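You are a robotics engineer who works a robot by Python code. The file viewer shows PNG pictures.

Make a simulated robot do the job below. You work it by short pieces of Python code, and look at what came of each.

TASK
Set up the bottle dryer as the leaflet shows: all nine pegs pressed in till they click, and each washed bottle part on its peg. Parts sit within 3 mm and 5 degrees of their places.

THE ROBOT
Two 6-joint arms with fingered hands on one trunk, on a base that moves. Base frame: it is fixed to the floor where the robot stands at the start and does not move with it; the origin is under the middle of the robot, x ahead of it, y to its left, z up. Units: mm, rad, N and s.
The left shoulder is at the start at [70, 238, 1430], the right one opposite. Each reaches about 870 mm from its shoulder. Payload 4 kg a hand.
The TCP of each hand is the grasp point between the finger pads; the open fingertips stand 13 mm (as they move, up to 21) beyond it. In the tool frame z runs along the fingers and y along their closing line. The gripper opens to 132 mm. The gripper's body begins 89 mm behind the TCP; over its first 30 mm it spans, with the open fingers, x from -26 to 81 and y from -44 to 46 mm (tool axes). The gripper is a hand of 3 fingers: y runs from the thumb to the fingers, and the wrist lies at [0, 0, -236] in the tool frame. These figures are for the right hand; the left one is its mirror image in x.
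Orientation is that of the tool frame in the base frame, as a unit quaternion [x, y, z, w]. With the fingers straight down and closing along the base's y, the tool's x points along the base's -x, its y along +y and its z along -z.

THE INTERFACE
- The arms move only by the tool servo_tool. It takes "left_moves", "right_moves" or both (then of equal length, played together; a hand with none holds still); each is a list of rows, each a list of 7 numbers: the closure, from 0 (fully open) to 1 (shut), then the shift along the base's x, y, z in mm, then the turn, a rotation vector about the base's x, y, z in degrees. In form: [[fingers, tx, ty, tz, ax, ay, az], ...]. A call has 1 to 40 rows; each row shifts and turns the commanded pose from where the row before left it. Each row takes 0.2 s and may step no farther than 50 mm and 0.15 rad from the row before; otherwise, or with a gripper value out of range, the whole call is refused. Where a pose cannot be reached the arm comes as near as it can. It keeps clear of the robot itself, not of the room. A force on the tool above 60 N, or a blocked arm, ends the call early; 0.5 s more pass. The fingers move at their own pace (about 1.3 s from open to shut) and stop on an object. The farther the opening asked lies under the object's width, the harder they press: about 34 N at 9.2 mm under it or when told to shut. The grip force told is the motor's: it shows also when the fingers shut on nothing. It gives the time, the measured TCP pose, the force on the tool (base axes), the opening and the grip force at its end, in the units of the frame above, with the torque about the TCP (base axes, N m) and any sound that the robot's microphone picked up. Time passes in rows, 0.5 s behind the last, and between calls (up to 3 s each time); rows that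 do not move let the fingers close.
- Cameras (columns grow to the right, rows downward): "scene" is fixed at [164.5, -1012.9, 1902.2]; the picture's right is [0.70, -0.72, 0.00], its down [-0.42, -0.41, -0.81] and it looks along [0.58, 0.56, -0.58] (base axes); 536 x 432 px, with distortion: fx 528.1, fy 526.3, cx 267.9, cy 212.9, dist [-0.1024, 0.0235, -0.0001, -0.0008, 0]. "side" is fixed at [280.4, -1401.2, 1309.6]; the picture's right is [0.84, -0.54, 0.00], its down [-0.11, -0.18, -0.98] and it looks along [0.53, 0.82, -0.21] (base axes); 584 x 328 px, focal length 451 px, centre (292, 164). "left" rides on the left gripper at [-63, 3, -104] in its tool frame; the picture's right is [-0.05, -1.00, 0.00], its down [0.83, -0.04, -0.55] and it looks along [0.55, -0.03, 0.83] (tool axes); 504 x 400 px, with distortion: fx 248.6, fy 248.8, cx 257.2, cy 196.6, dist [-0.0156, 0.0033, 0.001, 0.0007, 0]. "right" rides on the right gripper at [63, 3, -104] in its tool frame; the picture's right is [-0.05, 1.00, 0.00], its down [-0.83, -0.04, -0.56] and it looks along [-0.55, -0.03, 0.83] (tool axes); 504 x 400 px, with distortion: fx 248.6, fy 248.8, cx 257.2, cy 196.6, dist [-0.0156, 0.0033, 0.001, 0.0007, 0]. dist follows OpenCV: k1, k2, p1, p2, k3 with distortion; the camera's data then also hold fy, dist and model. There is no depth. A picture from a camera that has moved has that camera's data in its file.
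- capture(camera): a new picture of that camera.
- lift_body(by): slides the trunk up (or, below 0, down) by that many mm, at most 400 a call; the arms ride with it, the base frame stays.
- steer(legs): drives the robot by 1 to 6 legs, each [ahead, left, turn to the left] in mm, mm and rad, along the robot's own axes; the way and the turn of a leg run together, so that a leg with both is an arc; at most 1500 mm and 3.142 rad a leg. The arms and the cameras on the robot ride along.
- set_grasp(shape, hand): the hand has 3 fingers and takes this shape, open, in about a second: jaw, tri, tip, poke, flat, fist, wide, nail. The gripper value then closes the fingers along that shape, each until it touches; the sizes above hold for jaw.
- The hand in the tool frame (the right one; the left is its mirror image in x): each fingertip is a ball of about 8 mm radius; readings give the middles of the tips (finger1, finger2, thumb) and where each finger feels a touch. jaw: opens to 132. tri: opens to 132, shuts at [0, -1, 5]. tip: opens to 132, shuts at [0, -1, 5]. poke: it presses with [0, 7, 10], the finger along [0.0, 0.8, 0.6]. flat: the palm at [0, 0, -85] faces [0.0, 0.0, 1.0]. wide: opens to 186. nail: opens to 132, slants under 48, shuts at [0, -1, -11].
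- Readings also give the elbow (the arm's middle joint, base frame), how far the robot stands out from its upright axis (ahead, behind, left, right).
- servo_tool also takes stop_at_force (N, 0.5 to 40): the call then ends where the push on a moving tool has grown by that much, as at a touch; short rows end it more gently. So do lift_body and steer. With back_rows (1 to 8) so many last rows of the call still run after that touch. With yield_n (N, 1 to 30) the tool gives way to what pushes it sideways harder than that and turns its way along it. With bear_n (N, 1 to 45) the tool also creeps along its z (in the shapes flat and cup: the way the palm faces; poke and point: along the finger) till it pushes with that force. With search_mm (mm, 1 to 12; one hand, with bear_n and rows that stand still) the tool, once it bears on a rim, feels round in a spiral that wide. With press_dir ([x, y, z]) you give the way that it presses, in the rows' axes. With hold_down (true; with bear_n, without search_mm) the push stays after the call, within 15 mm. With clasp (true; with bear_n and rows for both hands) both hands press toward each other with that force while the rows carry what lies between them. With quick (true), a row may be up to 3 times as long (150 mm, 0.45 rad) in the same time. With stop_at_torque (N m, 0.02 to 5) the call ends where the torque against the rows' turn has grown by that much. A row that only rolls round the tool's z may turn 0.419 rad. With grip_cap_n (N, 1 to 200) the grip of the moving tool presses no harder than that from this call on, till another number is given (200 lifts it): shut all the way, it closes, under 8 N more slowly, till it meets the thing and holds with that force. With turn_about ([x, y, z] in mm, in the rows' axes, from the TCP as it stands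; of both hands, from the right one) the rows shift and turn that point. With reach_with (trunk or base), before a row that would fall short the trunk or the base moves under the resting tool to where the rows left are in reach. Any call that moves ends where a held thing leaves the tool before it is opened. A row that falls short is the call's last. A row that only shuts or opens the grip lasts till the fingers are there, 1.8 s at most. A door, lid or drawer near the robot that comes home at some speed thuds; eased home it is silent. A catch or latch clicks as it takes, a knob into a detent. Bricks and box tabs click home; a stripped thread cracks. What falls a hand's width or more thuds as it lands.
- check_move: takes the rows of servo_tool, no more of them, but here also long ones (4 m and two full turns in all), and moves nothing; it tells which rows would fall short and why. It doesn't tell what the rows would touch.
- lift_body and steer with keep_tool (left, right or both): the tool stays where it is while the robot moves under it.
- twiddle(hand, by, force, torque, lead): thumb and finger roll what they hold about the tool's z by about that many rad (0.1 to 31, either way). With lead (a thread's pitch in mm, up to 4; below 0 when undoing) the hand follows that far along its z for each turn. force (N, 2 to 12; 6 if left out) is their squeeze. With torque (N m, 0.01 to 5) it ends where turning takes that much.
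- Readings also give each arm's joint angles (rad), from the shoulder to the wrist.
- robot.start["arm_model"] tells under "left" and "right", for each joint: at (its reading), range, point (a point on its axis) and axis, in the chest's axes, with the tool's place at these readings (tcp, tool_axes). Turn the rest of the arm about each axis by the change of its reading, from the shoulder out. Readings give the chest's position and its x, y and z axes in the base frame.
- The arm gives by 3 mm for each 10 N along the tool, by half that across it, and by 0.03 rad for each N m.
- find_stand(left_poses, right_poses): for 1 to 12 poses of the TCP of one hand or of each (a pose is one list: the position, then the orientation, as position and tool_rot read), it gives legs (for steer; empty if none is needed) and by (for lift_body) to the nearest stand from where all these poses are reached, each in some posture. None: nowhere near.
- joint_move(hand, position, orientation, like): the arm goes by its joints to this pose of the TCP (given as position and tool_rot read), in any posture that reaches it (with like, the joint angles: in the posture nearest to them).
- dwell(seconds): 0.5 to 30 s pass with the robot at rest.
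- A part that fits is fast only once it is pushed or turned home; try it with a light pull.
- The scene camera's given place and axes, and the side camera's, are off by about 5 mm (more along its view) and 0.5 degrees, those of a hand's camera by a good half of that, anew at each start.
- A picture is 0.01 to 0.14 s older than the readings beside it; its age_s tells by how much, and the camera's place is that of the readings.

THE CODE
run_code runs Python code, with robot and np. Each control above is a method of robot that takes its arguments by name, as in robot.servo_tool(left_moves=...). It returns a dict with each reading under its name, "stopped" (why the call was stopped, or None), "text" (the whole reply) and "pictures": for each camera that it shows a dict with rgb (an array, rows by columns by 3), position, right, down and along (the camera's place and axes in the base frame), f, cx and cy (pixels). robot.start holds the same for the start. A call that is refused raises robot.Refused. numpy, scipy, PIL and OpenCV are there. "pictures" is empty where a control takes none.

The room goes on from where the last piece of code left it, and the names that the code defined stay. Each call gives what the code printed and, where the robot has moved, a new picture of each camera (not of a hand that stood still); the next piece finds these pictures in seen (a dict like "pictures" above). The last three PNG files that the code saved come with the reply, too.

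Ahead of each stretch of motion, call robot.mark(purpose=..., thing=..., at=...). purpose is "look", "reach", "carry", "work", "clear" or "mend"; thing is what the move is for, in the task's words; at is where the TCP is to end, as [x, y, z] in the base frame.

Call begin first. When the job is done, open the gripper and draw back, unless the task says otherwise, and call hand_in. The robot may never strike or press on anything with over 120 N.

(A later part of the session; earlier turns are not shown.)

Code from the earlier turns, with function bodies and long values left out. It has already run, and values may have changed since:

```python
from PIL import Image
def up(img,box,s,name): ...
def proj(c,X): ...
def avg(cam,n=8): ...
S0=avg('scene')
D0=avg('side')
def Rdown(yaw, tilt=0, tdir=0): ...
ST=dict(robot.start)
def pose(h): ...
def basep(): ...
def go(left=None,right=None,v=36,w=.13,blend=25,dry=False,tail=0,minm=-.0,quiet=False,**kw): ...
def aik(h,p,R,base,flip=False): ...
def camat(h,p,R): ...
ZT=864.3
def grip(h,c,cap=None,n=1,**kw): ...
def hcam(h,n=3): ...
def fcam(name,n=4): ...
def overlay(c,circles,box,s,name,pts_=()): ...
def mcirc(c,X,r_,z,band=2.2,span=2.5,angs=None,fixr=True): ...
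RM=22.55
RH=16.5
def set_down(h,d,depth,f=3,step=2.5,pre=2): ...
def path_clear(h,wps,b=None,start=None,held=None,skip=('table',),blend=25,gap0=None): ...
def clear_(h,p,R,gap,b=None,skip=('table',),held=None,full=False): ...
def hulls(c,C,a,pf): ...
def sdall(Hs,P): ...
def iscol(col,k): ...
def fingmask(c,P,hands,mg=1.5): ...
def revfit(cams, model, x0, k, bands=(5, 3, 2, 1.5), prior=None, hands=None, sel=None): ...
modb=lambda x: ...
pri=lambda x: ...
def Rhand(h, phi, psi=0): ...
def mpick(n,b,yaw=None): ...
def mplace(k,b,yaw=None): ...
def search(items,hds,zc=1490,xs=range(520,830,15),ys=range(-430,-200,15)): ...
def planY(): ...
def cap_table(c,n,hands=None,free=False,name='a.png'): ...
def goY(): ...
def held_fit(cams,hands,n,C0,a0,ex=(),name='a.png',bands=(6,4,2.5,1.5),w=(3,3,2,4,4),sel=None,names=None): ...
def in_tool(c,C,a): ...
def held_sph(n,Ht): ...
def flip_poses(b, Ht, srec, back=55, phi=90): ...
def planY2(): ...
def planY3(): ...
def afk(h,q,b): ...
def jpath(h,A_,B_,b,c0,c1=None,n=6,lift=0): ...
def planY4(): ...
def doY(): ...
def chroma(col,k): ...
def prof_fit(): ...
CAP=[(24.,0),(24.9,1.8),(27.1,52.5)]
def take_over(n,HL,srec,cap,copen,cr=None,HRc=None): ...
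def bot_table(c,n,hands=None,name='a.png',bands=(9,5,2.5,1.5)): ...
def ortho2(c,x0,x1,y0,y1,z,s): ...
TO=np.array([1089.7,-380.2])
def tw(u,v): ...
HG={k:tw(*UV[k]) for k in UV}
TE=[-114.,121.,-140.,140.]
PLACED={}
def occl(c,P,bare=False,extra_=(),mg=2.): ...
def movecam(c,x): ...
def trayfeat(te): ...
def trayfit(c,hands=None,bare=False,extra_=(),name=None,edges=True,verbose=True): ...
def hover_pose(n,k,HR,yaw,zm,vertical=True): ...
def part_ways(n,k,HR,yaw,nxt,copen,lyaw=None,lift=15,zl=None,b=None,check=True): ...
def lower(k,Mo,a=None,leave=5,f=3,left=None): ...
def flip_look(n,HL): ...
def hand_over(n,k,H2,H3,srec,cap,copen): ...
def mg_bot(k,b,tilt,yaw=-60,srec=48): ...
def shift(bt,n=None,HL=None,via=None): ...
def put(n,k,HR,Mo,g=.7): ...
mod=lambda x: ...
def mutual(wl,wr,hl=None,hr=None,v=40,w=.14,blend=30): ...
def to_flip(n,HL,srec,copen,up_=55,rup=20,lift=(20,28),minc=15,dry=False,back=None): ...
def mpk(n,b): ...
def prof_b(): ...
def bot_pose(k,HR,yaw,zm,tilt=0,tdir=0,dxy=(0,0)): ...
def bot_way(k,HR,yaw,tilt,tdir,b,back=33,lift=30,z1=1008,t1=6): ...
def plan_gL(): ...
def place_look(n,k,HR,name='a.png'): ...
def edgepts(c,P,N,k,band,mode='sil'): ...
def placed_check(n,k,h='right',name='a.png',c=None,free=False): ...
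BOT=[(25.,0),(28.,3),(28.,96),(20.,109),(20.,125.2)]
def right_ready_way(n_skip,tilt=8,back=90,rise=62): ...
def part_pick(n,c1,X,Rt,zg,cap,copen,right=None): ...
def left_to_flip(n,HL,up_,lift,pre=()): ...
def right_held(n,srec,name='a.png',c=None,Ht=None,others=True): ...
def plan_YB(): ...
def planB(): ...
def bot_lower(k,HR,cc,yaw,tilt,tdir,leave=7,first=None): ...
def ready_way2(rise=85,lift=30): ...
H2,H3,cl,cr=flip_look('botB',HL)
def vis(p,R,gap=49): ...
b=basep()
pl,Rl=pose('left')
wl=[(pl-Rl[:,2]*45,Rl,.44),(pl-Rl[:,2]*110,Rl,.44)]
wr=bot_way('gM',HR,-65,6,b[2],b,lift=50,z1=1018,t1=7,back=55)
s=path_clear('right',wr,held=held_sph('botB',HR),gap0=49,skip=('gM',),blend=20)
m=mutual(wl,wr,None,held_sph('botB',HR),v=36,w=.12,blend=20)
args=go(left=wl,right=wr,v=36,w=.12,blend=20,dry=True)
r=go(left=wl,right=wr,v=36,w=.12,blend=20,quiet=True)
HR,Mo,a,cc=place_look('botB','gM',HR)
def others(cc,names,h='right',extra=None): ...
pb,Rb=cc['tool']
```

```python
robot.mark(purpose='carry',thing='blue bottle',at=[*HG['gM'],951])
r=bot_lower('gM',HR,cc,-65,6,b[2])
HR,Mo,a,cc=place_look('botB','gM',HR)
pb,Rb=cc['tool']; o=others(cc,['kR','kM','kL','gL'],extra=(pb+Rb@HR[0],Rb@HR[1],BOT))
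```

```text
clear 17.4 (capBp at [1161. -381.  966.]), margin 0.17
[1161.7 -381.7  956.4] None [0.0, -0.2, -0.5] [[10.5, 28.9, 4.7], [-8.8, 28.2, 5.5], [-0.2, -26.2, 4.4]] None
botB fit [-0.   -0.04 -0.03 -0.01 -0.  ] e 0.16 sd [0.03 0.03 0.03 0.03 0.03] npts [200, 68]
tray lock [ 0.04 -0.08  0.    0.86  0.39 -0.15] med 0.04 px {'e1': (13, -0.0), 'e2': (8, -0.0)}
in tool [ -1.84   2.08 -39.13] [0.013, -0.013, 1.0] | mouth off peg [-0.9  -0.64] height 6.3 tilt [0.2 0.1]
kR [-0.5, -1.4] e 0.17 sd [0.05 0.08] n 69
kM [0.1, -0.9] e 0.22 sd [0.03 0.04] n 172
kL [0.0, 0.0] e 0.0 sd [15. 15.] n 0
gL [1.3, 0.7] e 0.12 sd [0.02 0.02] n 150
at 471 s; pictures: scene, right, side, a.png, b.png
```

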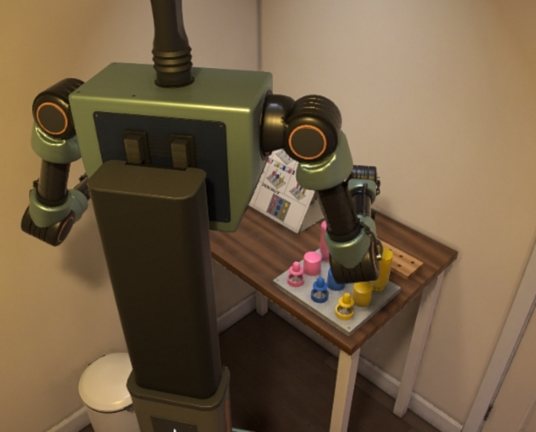

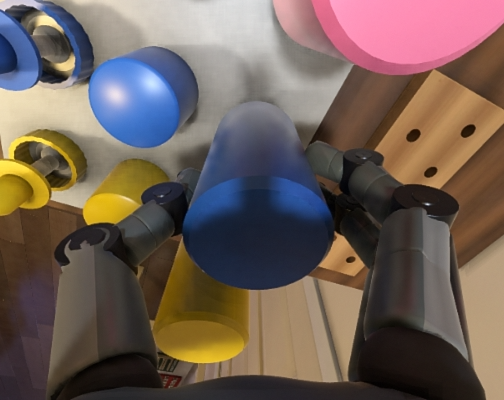

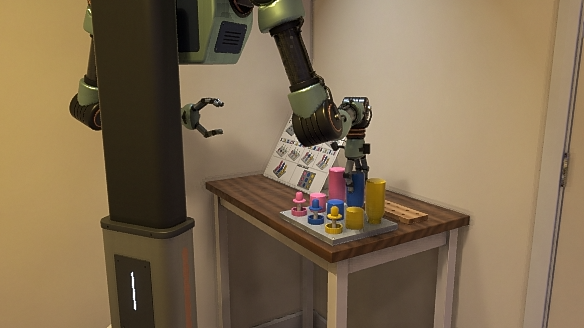

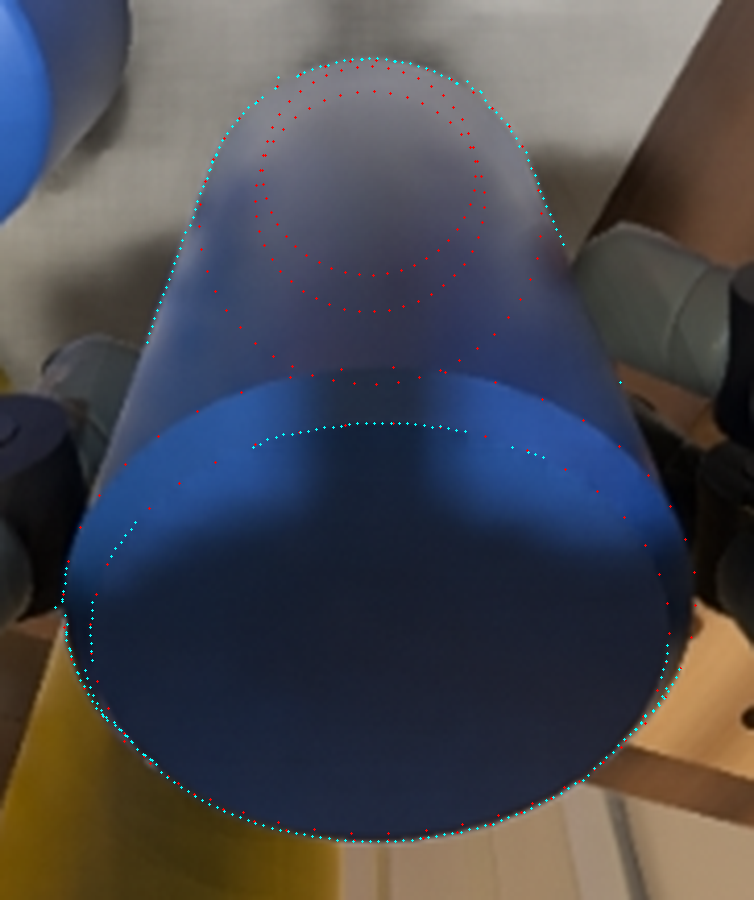

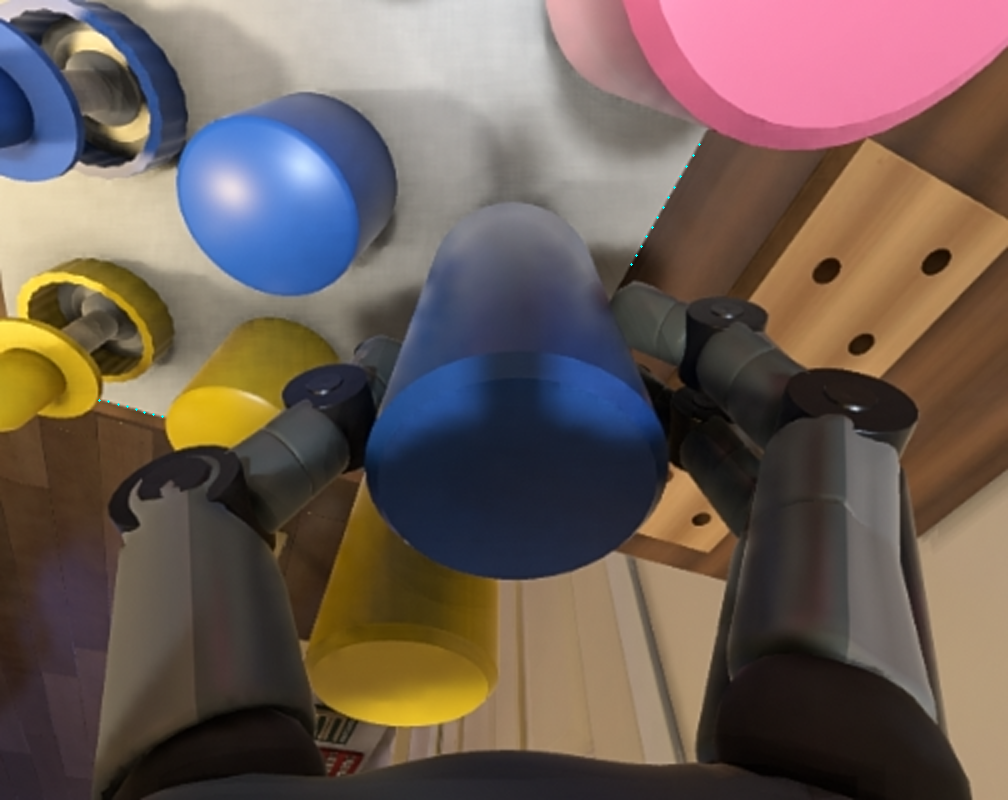

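```python
r=set_down('right',[.5,.2],14,f=2,step=1.5,pre=1.5)
HR,Mo,a,cc=place_look('botB','gM',HR)
pb,Rb=cc['tool']; o=others(cc,['kR','kM','gL'],extra=(pb+Rb@HR[0],Rb@HR[1],BOT))
```

```text
down 4.9 [1160.8 -381.1  951.5] F [-0.2, -0.6, 1.5] [[10.5, 28.0, 4.6], [-10.0, 26.6, 5.5], [-0.1, -25.9, 4.7]] stopped in row 6 (right hand): None
botB fit [ 0.06  0.06 -0.14  0.05  0.12] e 0.16 sd [0.03 0.03 0.03 0.03 0.03] npts [207, 68]
tray lock [ 0.11 -0.11 -0.01  1.4   1.21 -0.5 ] med 0.06 px {'e1': (12, -0.0), 'e2': (9, 0.0)}
in tool [ -1.89   2.15 -39.26] [0.013, -0.016, 1.0] | mouth off peg [-0.78  0.45] height 1.0 tilt [ 0.1 -0. ]
kR [-0.9, -1.3] e 0.12 sd [0.05 0.07] n 67
kM [-0.2, -0.6] e 0.21 sd [0.03 0.03] n 182
gL [1.3, 1.2] e 0.14 sd [0.02 0.01] n 146
at 473 s; pictures: scene, right, side, a.png, b.png
```

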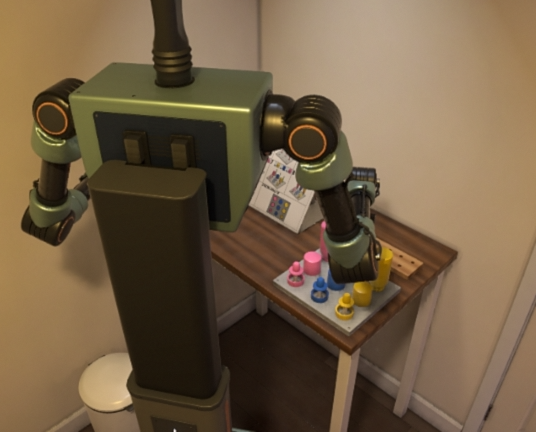

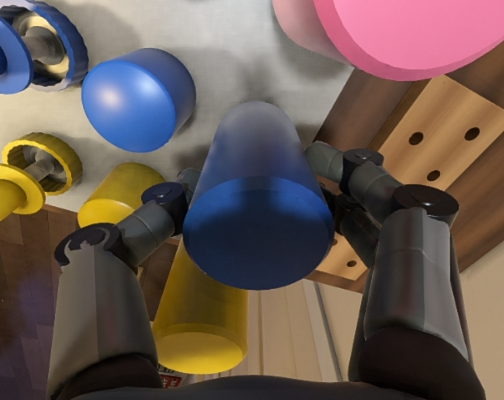

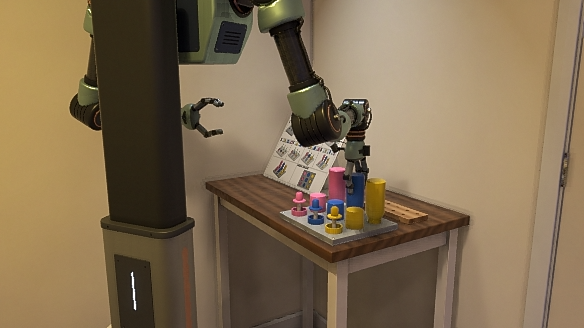

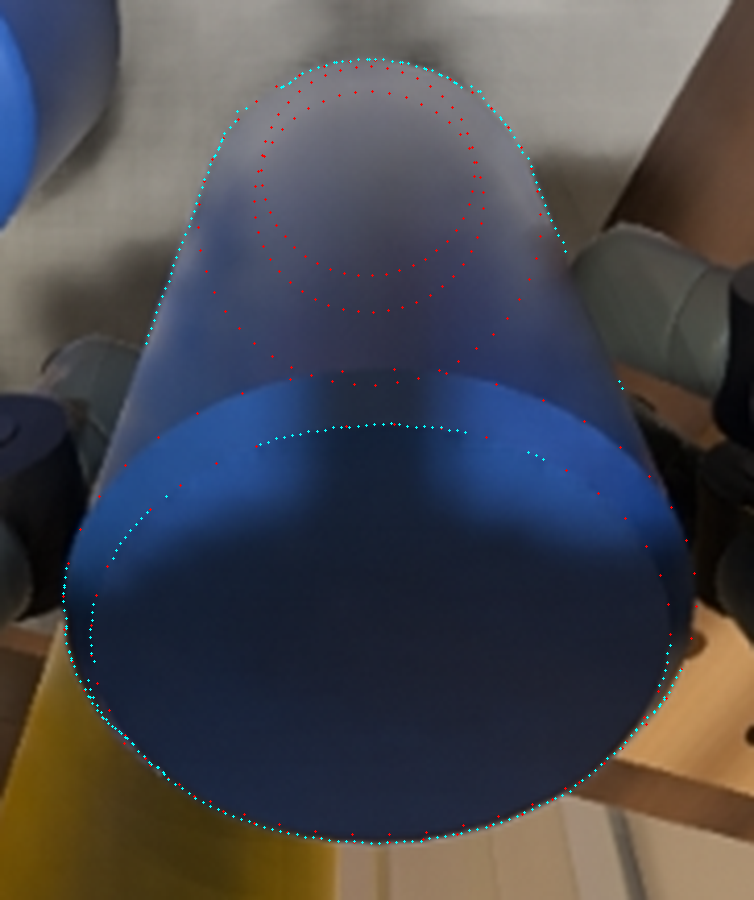

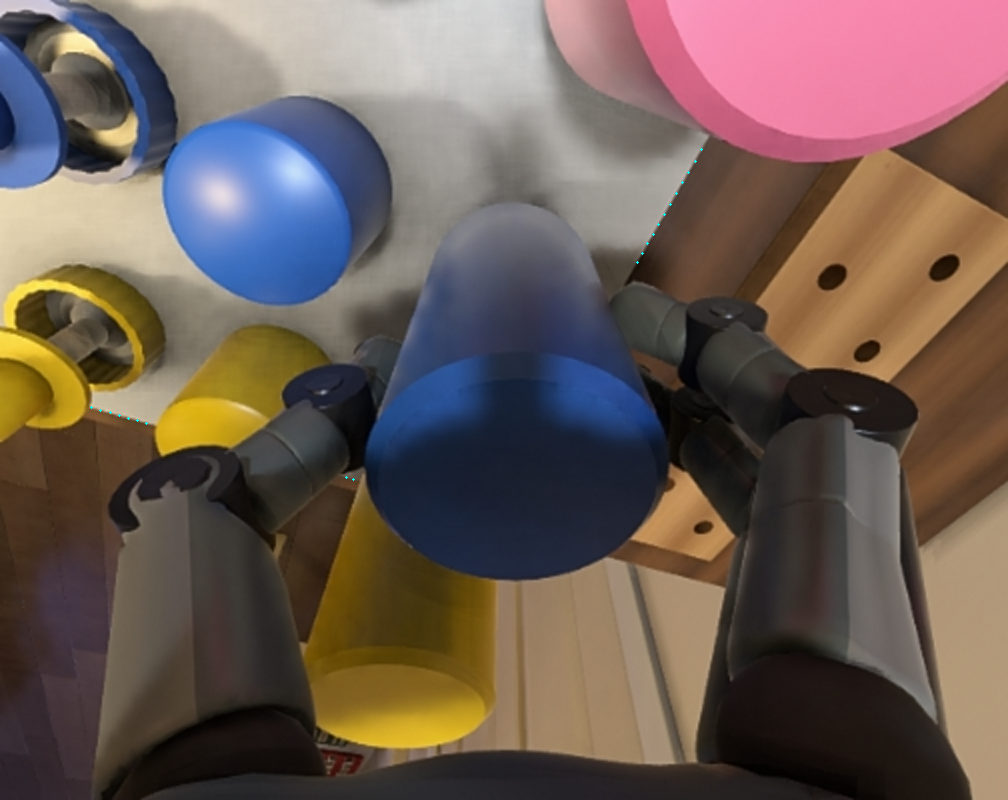

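```python
robot.mark(purpose='clear',thing='blue bottle',at=[*HG['gM'],1030])
r=grip('right',.44); print(r['right_finger_gap'],r.get('right_touch'),r.get('heard'))
x,cc=placed_check('botB','gM')
def view_score(p,R):
    c=camat('right',p,R); pts3=[np.array([*HG[k],z])+d for k in HG for z in (ZT,ZT+{'w':70,'k':52,'g':125}[k[0]]) for d in ([0,0,0],[28,0,0],[-28,0,0],[0,28,0],[0,-28,0])]+[np.array([*tw(u,v),ZT]) for u in TE[:2] for v in TE[2:]]
    X=np.array(pts3); P=proj(c,X); g=ST['right_finger_gap']; ST['right_finger_gap']=132
    ok=(P[:,0]>5)&(P[:,0]<499)&(P[:,1]>5)&(P[:,1]<372)&~fingmask(c,P,{'right':(p,R)},3); ST['right_finger_gap']=g
    return ok.mean(),np.linalg.norm(c['position']-[*TO,ZT])
res=[]; b=basep()
for x_ in (940,980,1020,1060):
  for y_ in (-480,-440,-400,-360):
    for z_ in (1060,1100,1140):
      for yaw in (-40,-20,0):
        for t_ in (0,10,20,30):
            R=Rdown(yaw,t_,b[2]); p=np.array([x_,y_,z_],float); m=aik('right',p,R,b)[1]
            if m<.1: continue
            v,d=view_score(p,R); res.append((round(v-d/4000,3),round(v,2),round(d),x_,y_,z_,yaw,t_,round(m,2)))
res.sort(reverse=True)
for q in res[:8]: print(q)
```

```text
72.0 None None
tray lock [ 0.09 -0.3  -0.01  0.7   0.9  -0.49] med 0.05 px {'e1': (16, 0.0), 'e2': (13, 0.0)}
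botB on gM off [-0.95 -0.32] dz [0.98] e 0.22 [0.02 0.03 0.03]
(np.float64(0.858), np.float64(0.94), 311, 1060, -360, 1060, -20, 10, 0.16)
(np.float64(0.836), np.float64(0.93), 357, 1060, -440, 1100, 0, 0, 0.13)
(np.float64(0.827), np.float64(0.9), 309, 1060, -400, 1060, 0, 10, 0.14)
(np.float64(0.816), np.float64(0.89), 309, 1060, -360, 1060, 0, 10, 0.16)
(np.float64(0.815), np.float64(0.89), 314, 1060, -360, 1060, -40, 10, 0.16)
(np.float64(0.814), np.float64(0.89), 319, 1060, -440, 1060, 0, 0, 0.21)
(np.float64(0.795), np.float64(0.87), 309, 1060, -400, 1060, -40, 10, 0.14)
(np.float64(0.783), np.float64(0.86), 315, 1060, -440, 1060, 0, 10, 0.12)
at 474 s; pictures: scene, right, side, b.png, a.png
```

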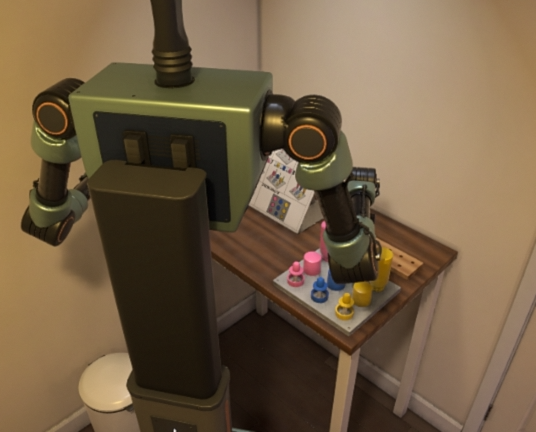

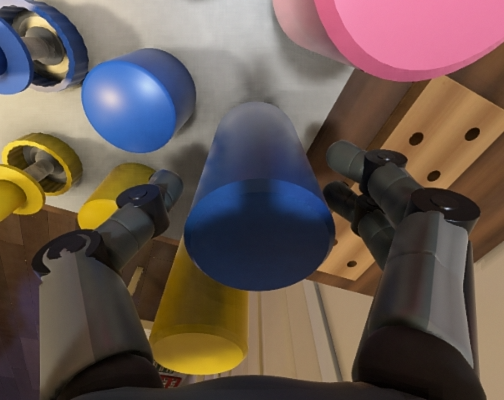

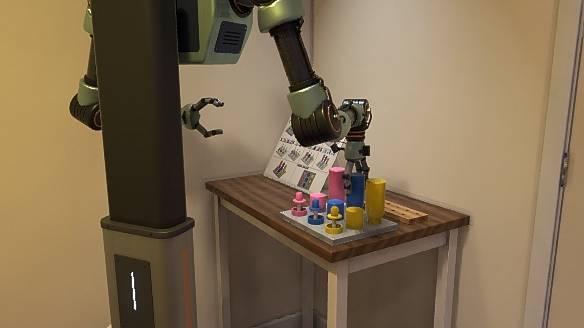

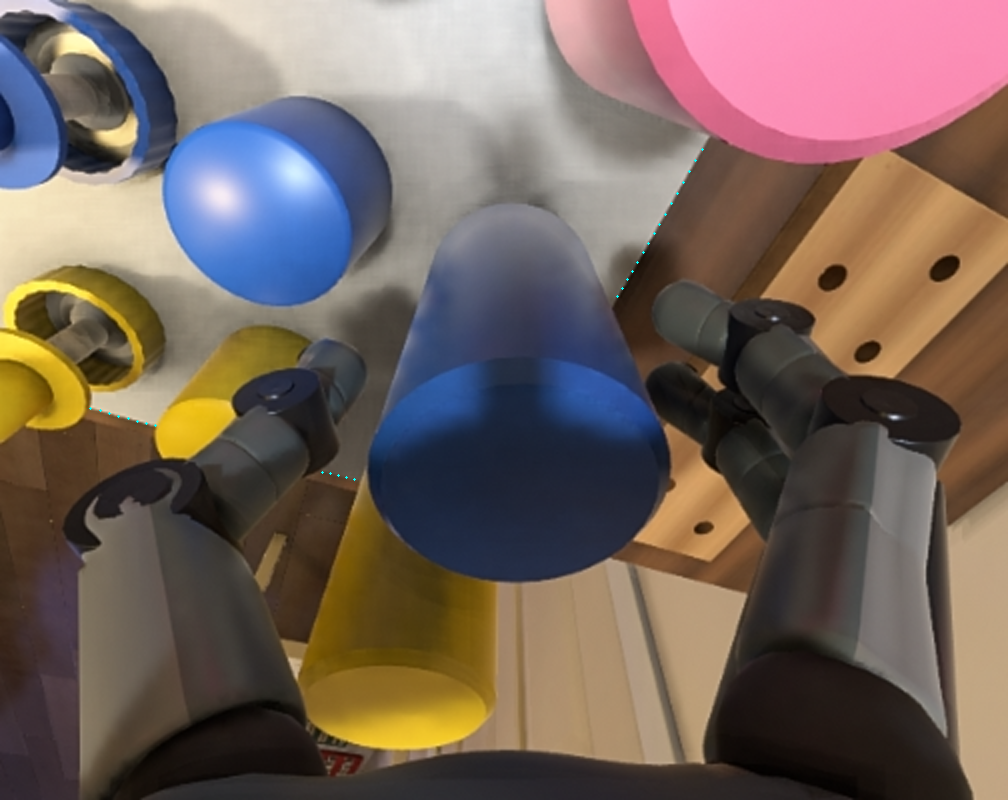

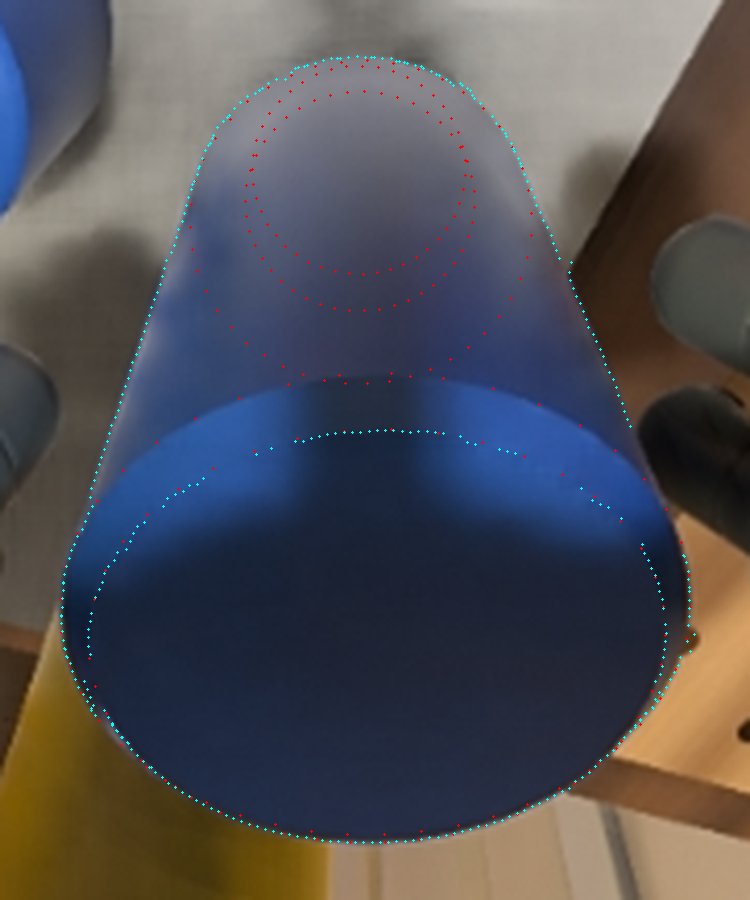

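```python
pr,Rr=pose('right'); pe=np.array([1060,-440,1100.]); Re=Rdown(0)
s2=(pr+[0,0,82],Rr); wr=[(*s2,.44)]+jpath('right',s2,(pe,Re),b,.44,0.,n=3,lift=6)
s=path_clear('right',wr,skip=('botBp',),blend=12); s3=path_clear('right',wr[1:],start=s2,skip=(),blend=12); print(s,s3)
assert float(s3.split()[1])>20 and float(s.split()[-1])>.05
robot.mark(purpose='clear',thing='blue bottle',at=pe.tolist())
r=go(right=wr,v=28,w=.13,blend=12,quiet=True); print(r['stopped'],r.get('right_touch'),r.get('heard'),pose('right')[0],r['right_finger_gap'])
cF=hcam('right',8); ccF=trayfit(cF,{'right':cF['tool']},name='b.png')
o=others(ccF,['kR','kM','kL','gR','gM','gL'])
up(cF['rgb'],(60,0,440,300),2.6,'a.png')
```

```text
clear 18.8 (capBp at [1161. -381.  951.]), margin 0.13 clear 30.7 (botBp at [1161. -381. 1033.]), margin 0.12
None None None [1061.7 -439.3 1099.4] 132.0
tray lock [ 0.03 -0.01  0.18  0.85 -0.24  0.24] med 0.07 px {'e0': (4, 0.1), 'e1': (16, 0.1), 'e2': (56, -0.0), 'e3': (24, -0.0)}
kR [0.5, 0.3] e 0.17 sd [0.12 0.09] n 81
kM [0.7, 0.3] e 0.14 sd [0.08 0.07] n 87
kL [-0.8, 0.6] e 0.19 sd [0.08 0.08] n 93
gR [1.5, 0.8] e 0.22 sd [0.11 0.07] n 117
gM [-0.3, 1.1] e 0.17 sd [0.08 0.06] n 132
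gL [-0.2, 1.1] e 0.12 sd [0.15 0.12] n 55
at 478 s; pictures: scene, right, side, b.png, a.png
```

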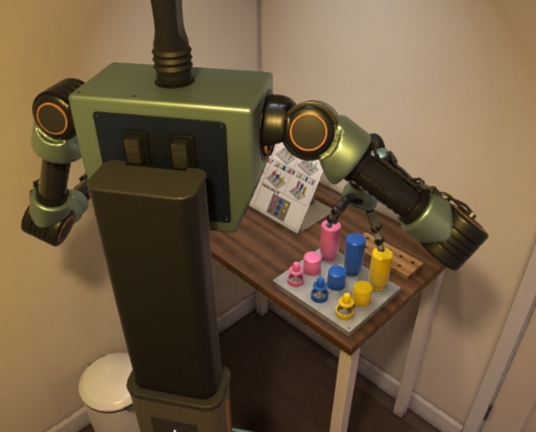

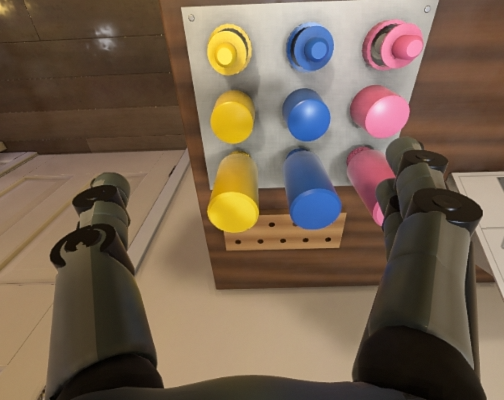

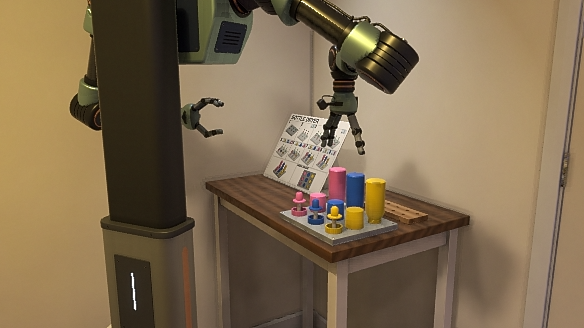

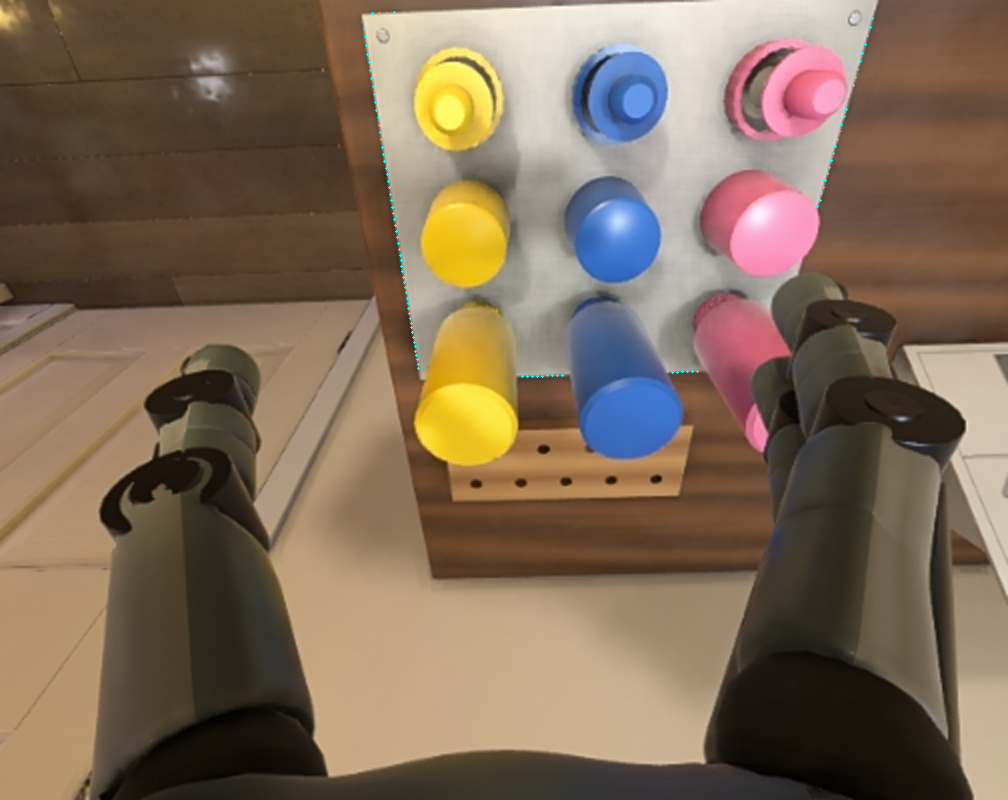

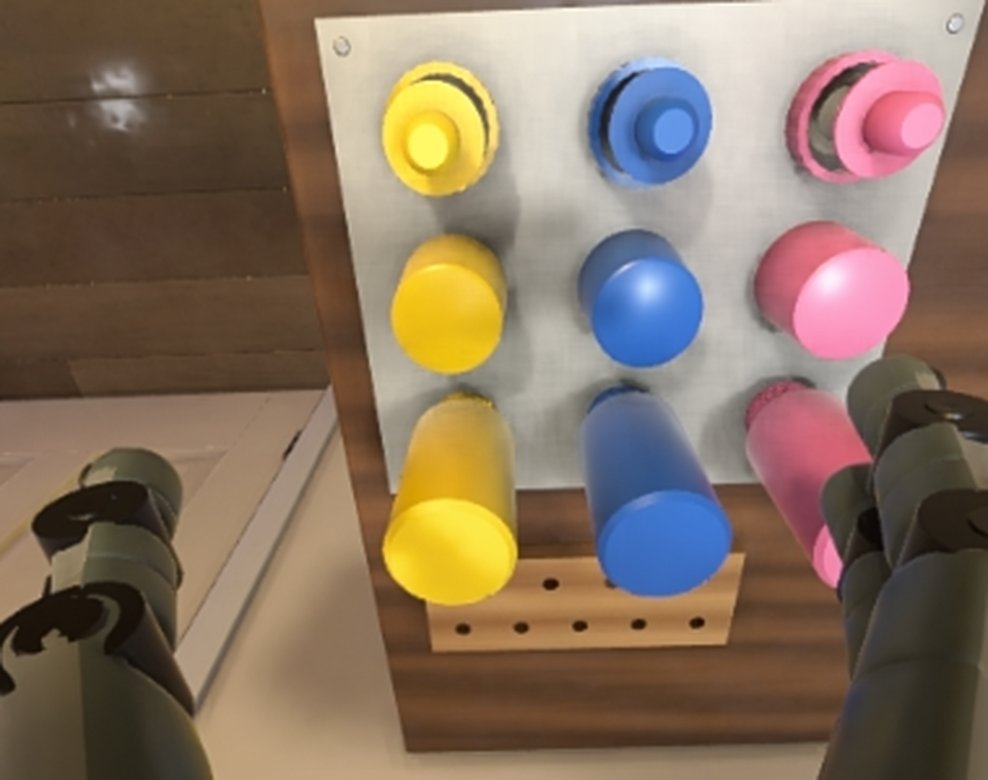

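```python
circs=[]
for k,col in (('wR','Y'),('wM','B'),('wL','P')):
    Xr,rr,e=mcirc(ccF,(*HG[k],ZT+RH),RM+2.3,ZT+RH,band=1.6,span=1.2,fixr=False)
    o_=[]
    for z in (907,909,911):
        Xf,rf,ef=mcirc(ccF,(*HG[k],z),20,z,band=1.5,span=1.2,fixr=False); o_.append((z,(Xf[:2]-HG[k]).round(1).tolist(),round(rf,1),round(ef,2)))
    Xf,rf,ef=mcirc(ccF,(*HG[k],909),20,909,band=1.5,span=1.2,fixr=False)
    Xt,rt,et=mcirc(ccF,(*Xf[:2],934),7,934,band=1.4,span=1.2,fixr=False)
    print(k,'ring',(Xr[:2]-HG[k]).round(1),round(rr,1),round(e,2),'flange',o_,'top',(Xt[:2]-HG[k]).round(1),round(rt,1),round(et,2),'tilt deg',np.degrees((Xt[:2]-Xf[:2])/25).round(1))
    circs+=[(Xr,rr),(Xf,rf),(Xt,rt)]
overlay(ccF,circs,(195,10,435,90),5,'a.png')
cLF=hcam('left',8); im=Image.fromarray(cLF['rgb']).crop((320,0,504,160)).rotate(-90,expand=True); im.resize((im.width*6,im.height*6),Image.LANCZOS).save('b.png')
cDF=fcam('side',10); up(cDF['rgb'],(270,150,410,250),7,'c.png')
```

```text
wR ring [0.1 1.1] 24.8 0.23 flange [(907, [1.7, 0.9], np.float64(20.3), 0.13), (909, [1.6, 1.1], np.float64(20.2), 0.13), (911, [1.5, 1.3], np.float64(20.0), 0.13)] top [1.9 1.5] 7.2 0.09 tilt deg [0.8 0.8]
wM ring [ 0.5 -1.2] 24.2 0.25 flange [(907, [0.2, 0.8], np.float64(20.2), 0.13), (909, [0.1, 0.4], np.float64(20.1), 0.14), (911, [-0.0, 0.0], np.float64(20.0), 0.14)] top [-0.1  0.6] 7.1 0.09 tilt deg [-0.4  0.3]
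wL ring [1.2 0. ] 24.7 0.15 flange [(907, [0.4, 0.6], np.float64(20.2), 0.15), (909, [0.3, -0.4], np.float64(20.0), 0.17), (911, [0.1, -1.4], np.float64(19.9), 0.16)] top [ 0.6 -0.3] 7.0 0.1 tilt deg [0.7 0.3]
at 478 s; pictures: a.png, b.png, c.png
```

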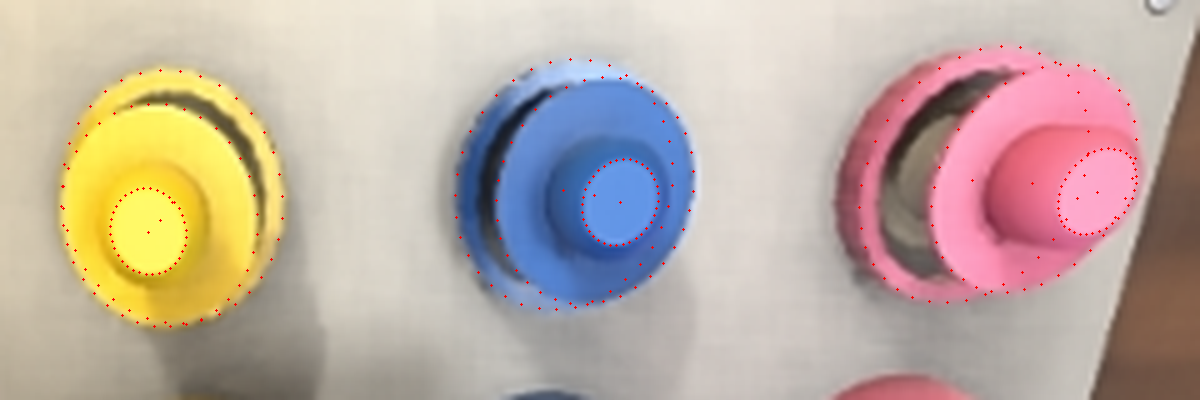

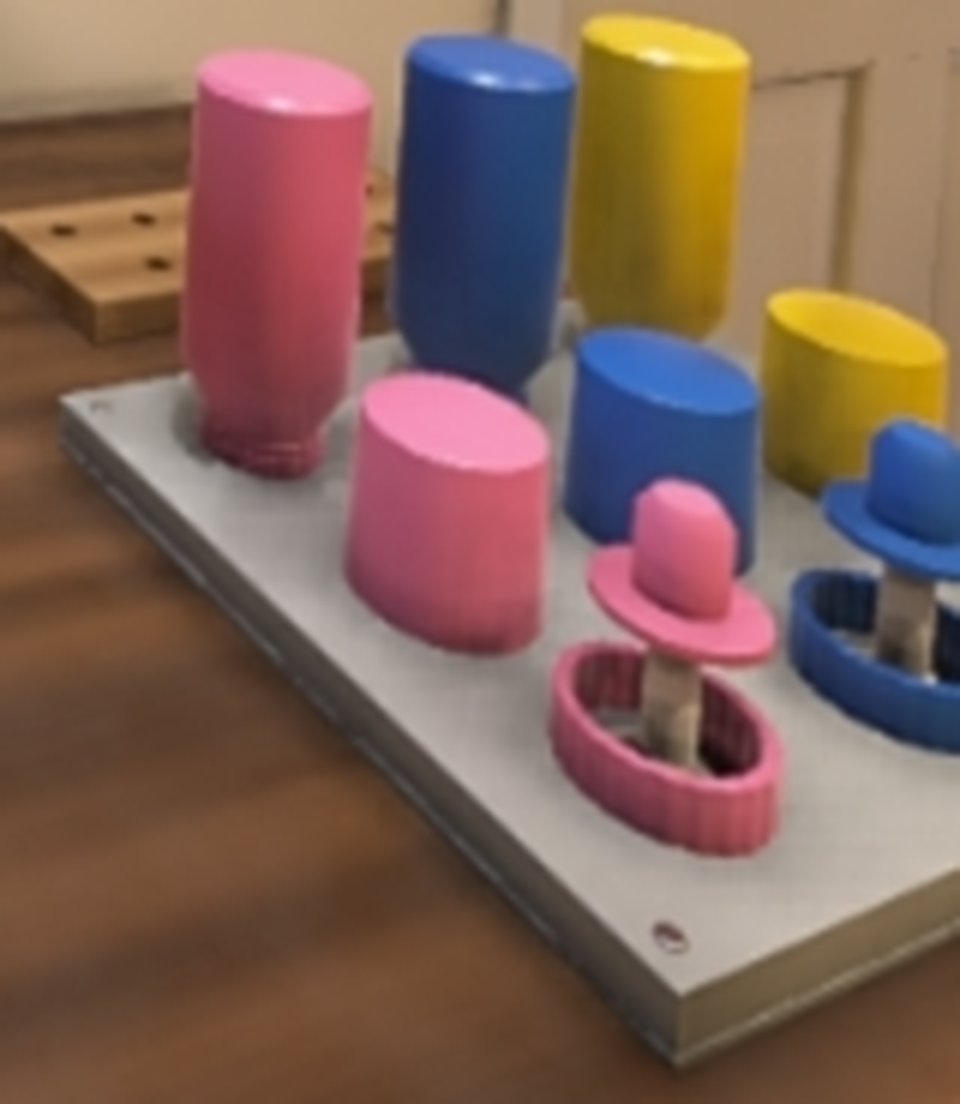

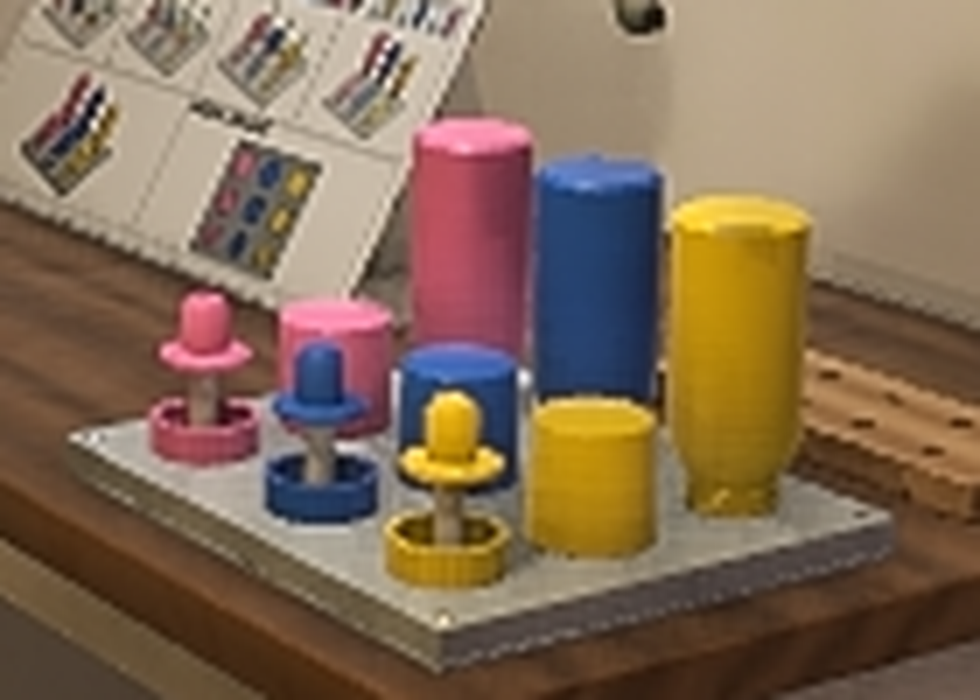

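```python
A_=np.hstack([D0['rgb'][90:270,190:480],avg('side',6)['rgb'][90:270,190:480]]); Image.fromarray(A_).resize((A_.shape[1]*2+300,A_.shape[0]*2+93),Image.LANCZOS).save('a.png')
B_=np.hstack([S0['rgb'][110:432,60:470],avg('scene',6)['rgb'][110:432,60:470]]); Image.fromarray(B_).resize((int(B_.shape[1]*1.8),int(B_.shape[0]*1.8)),Image.LANCZOS).save('b.png')
for h in('left','right'): print(h,pose(h)[0],ST[h+'_finger_gap'],clear_(h,*pose(h),ST[h+'_finger_gap'],basep(),skip=(),full=True)[:2])
```

```text
left [ 891.3   10.3 1148.4] 74.4 [(113.5, 'wallL'), (245.1, 'table')]
right [1061.7 -439.3 1099.4] 132.0 [(112.4, 'botBp'), (122.8, 'botYp')]
at 478 s; pictures: a.png, b.png
```

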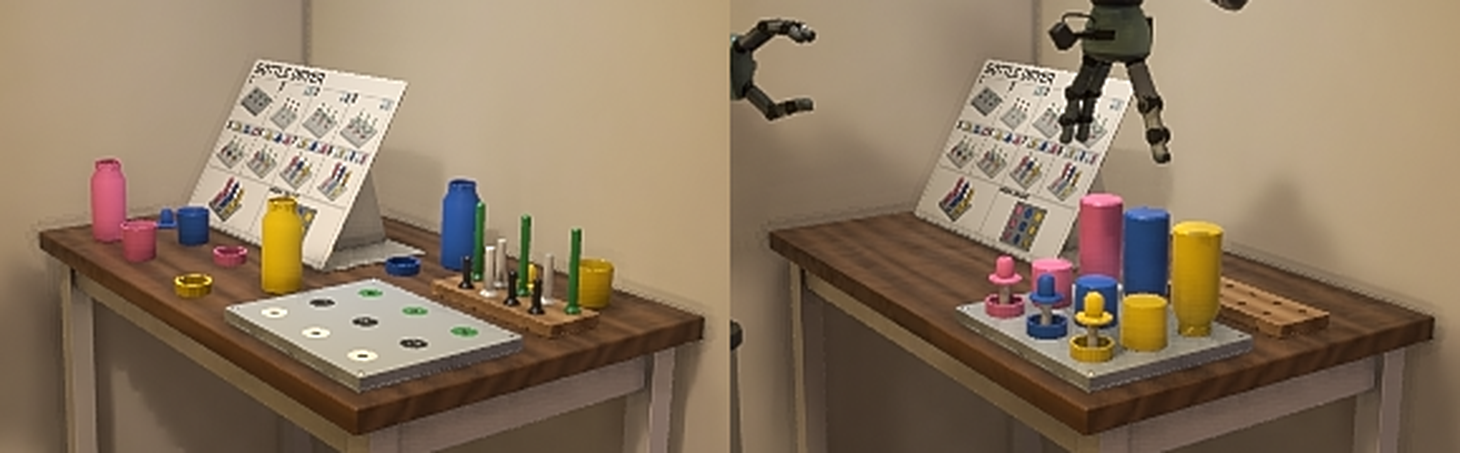

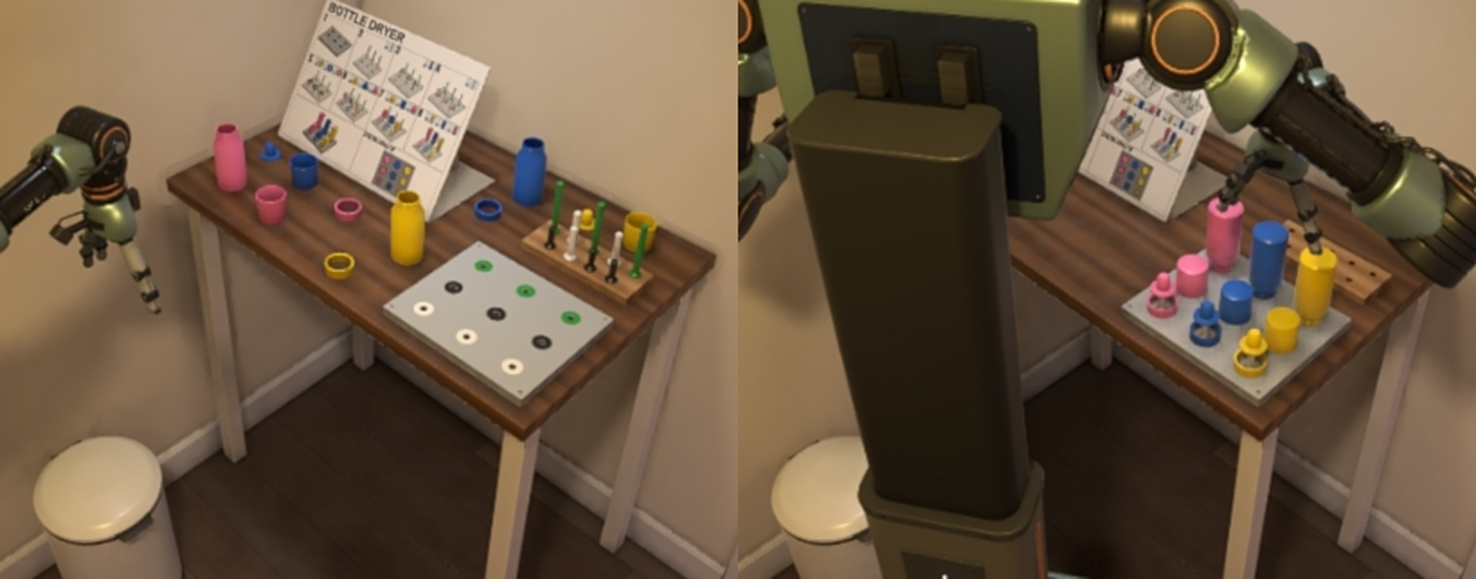

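Request:
hand_in()

```text
Handed in.
```

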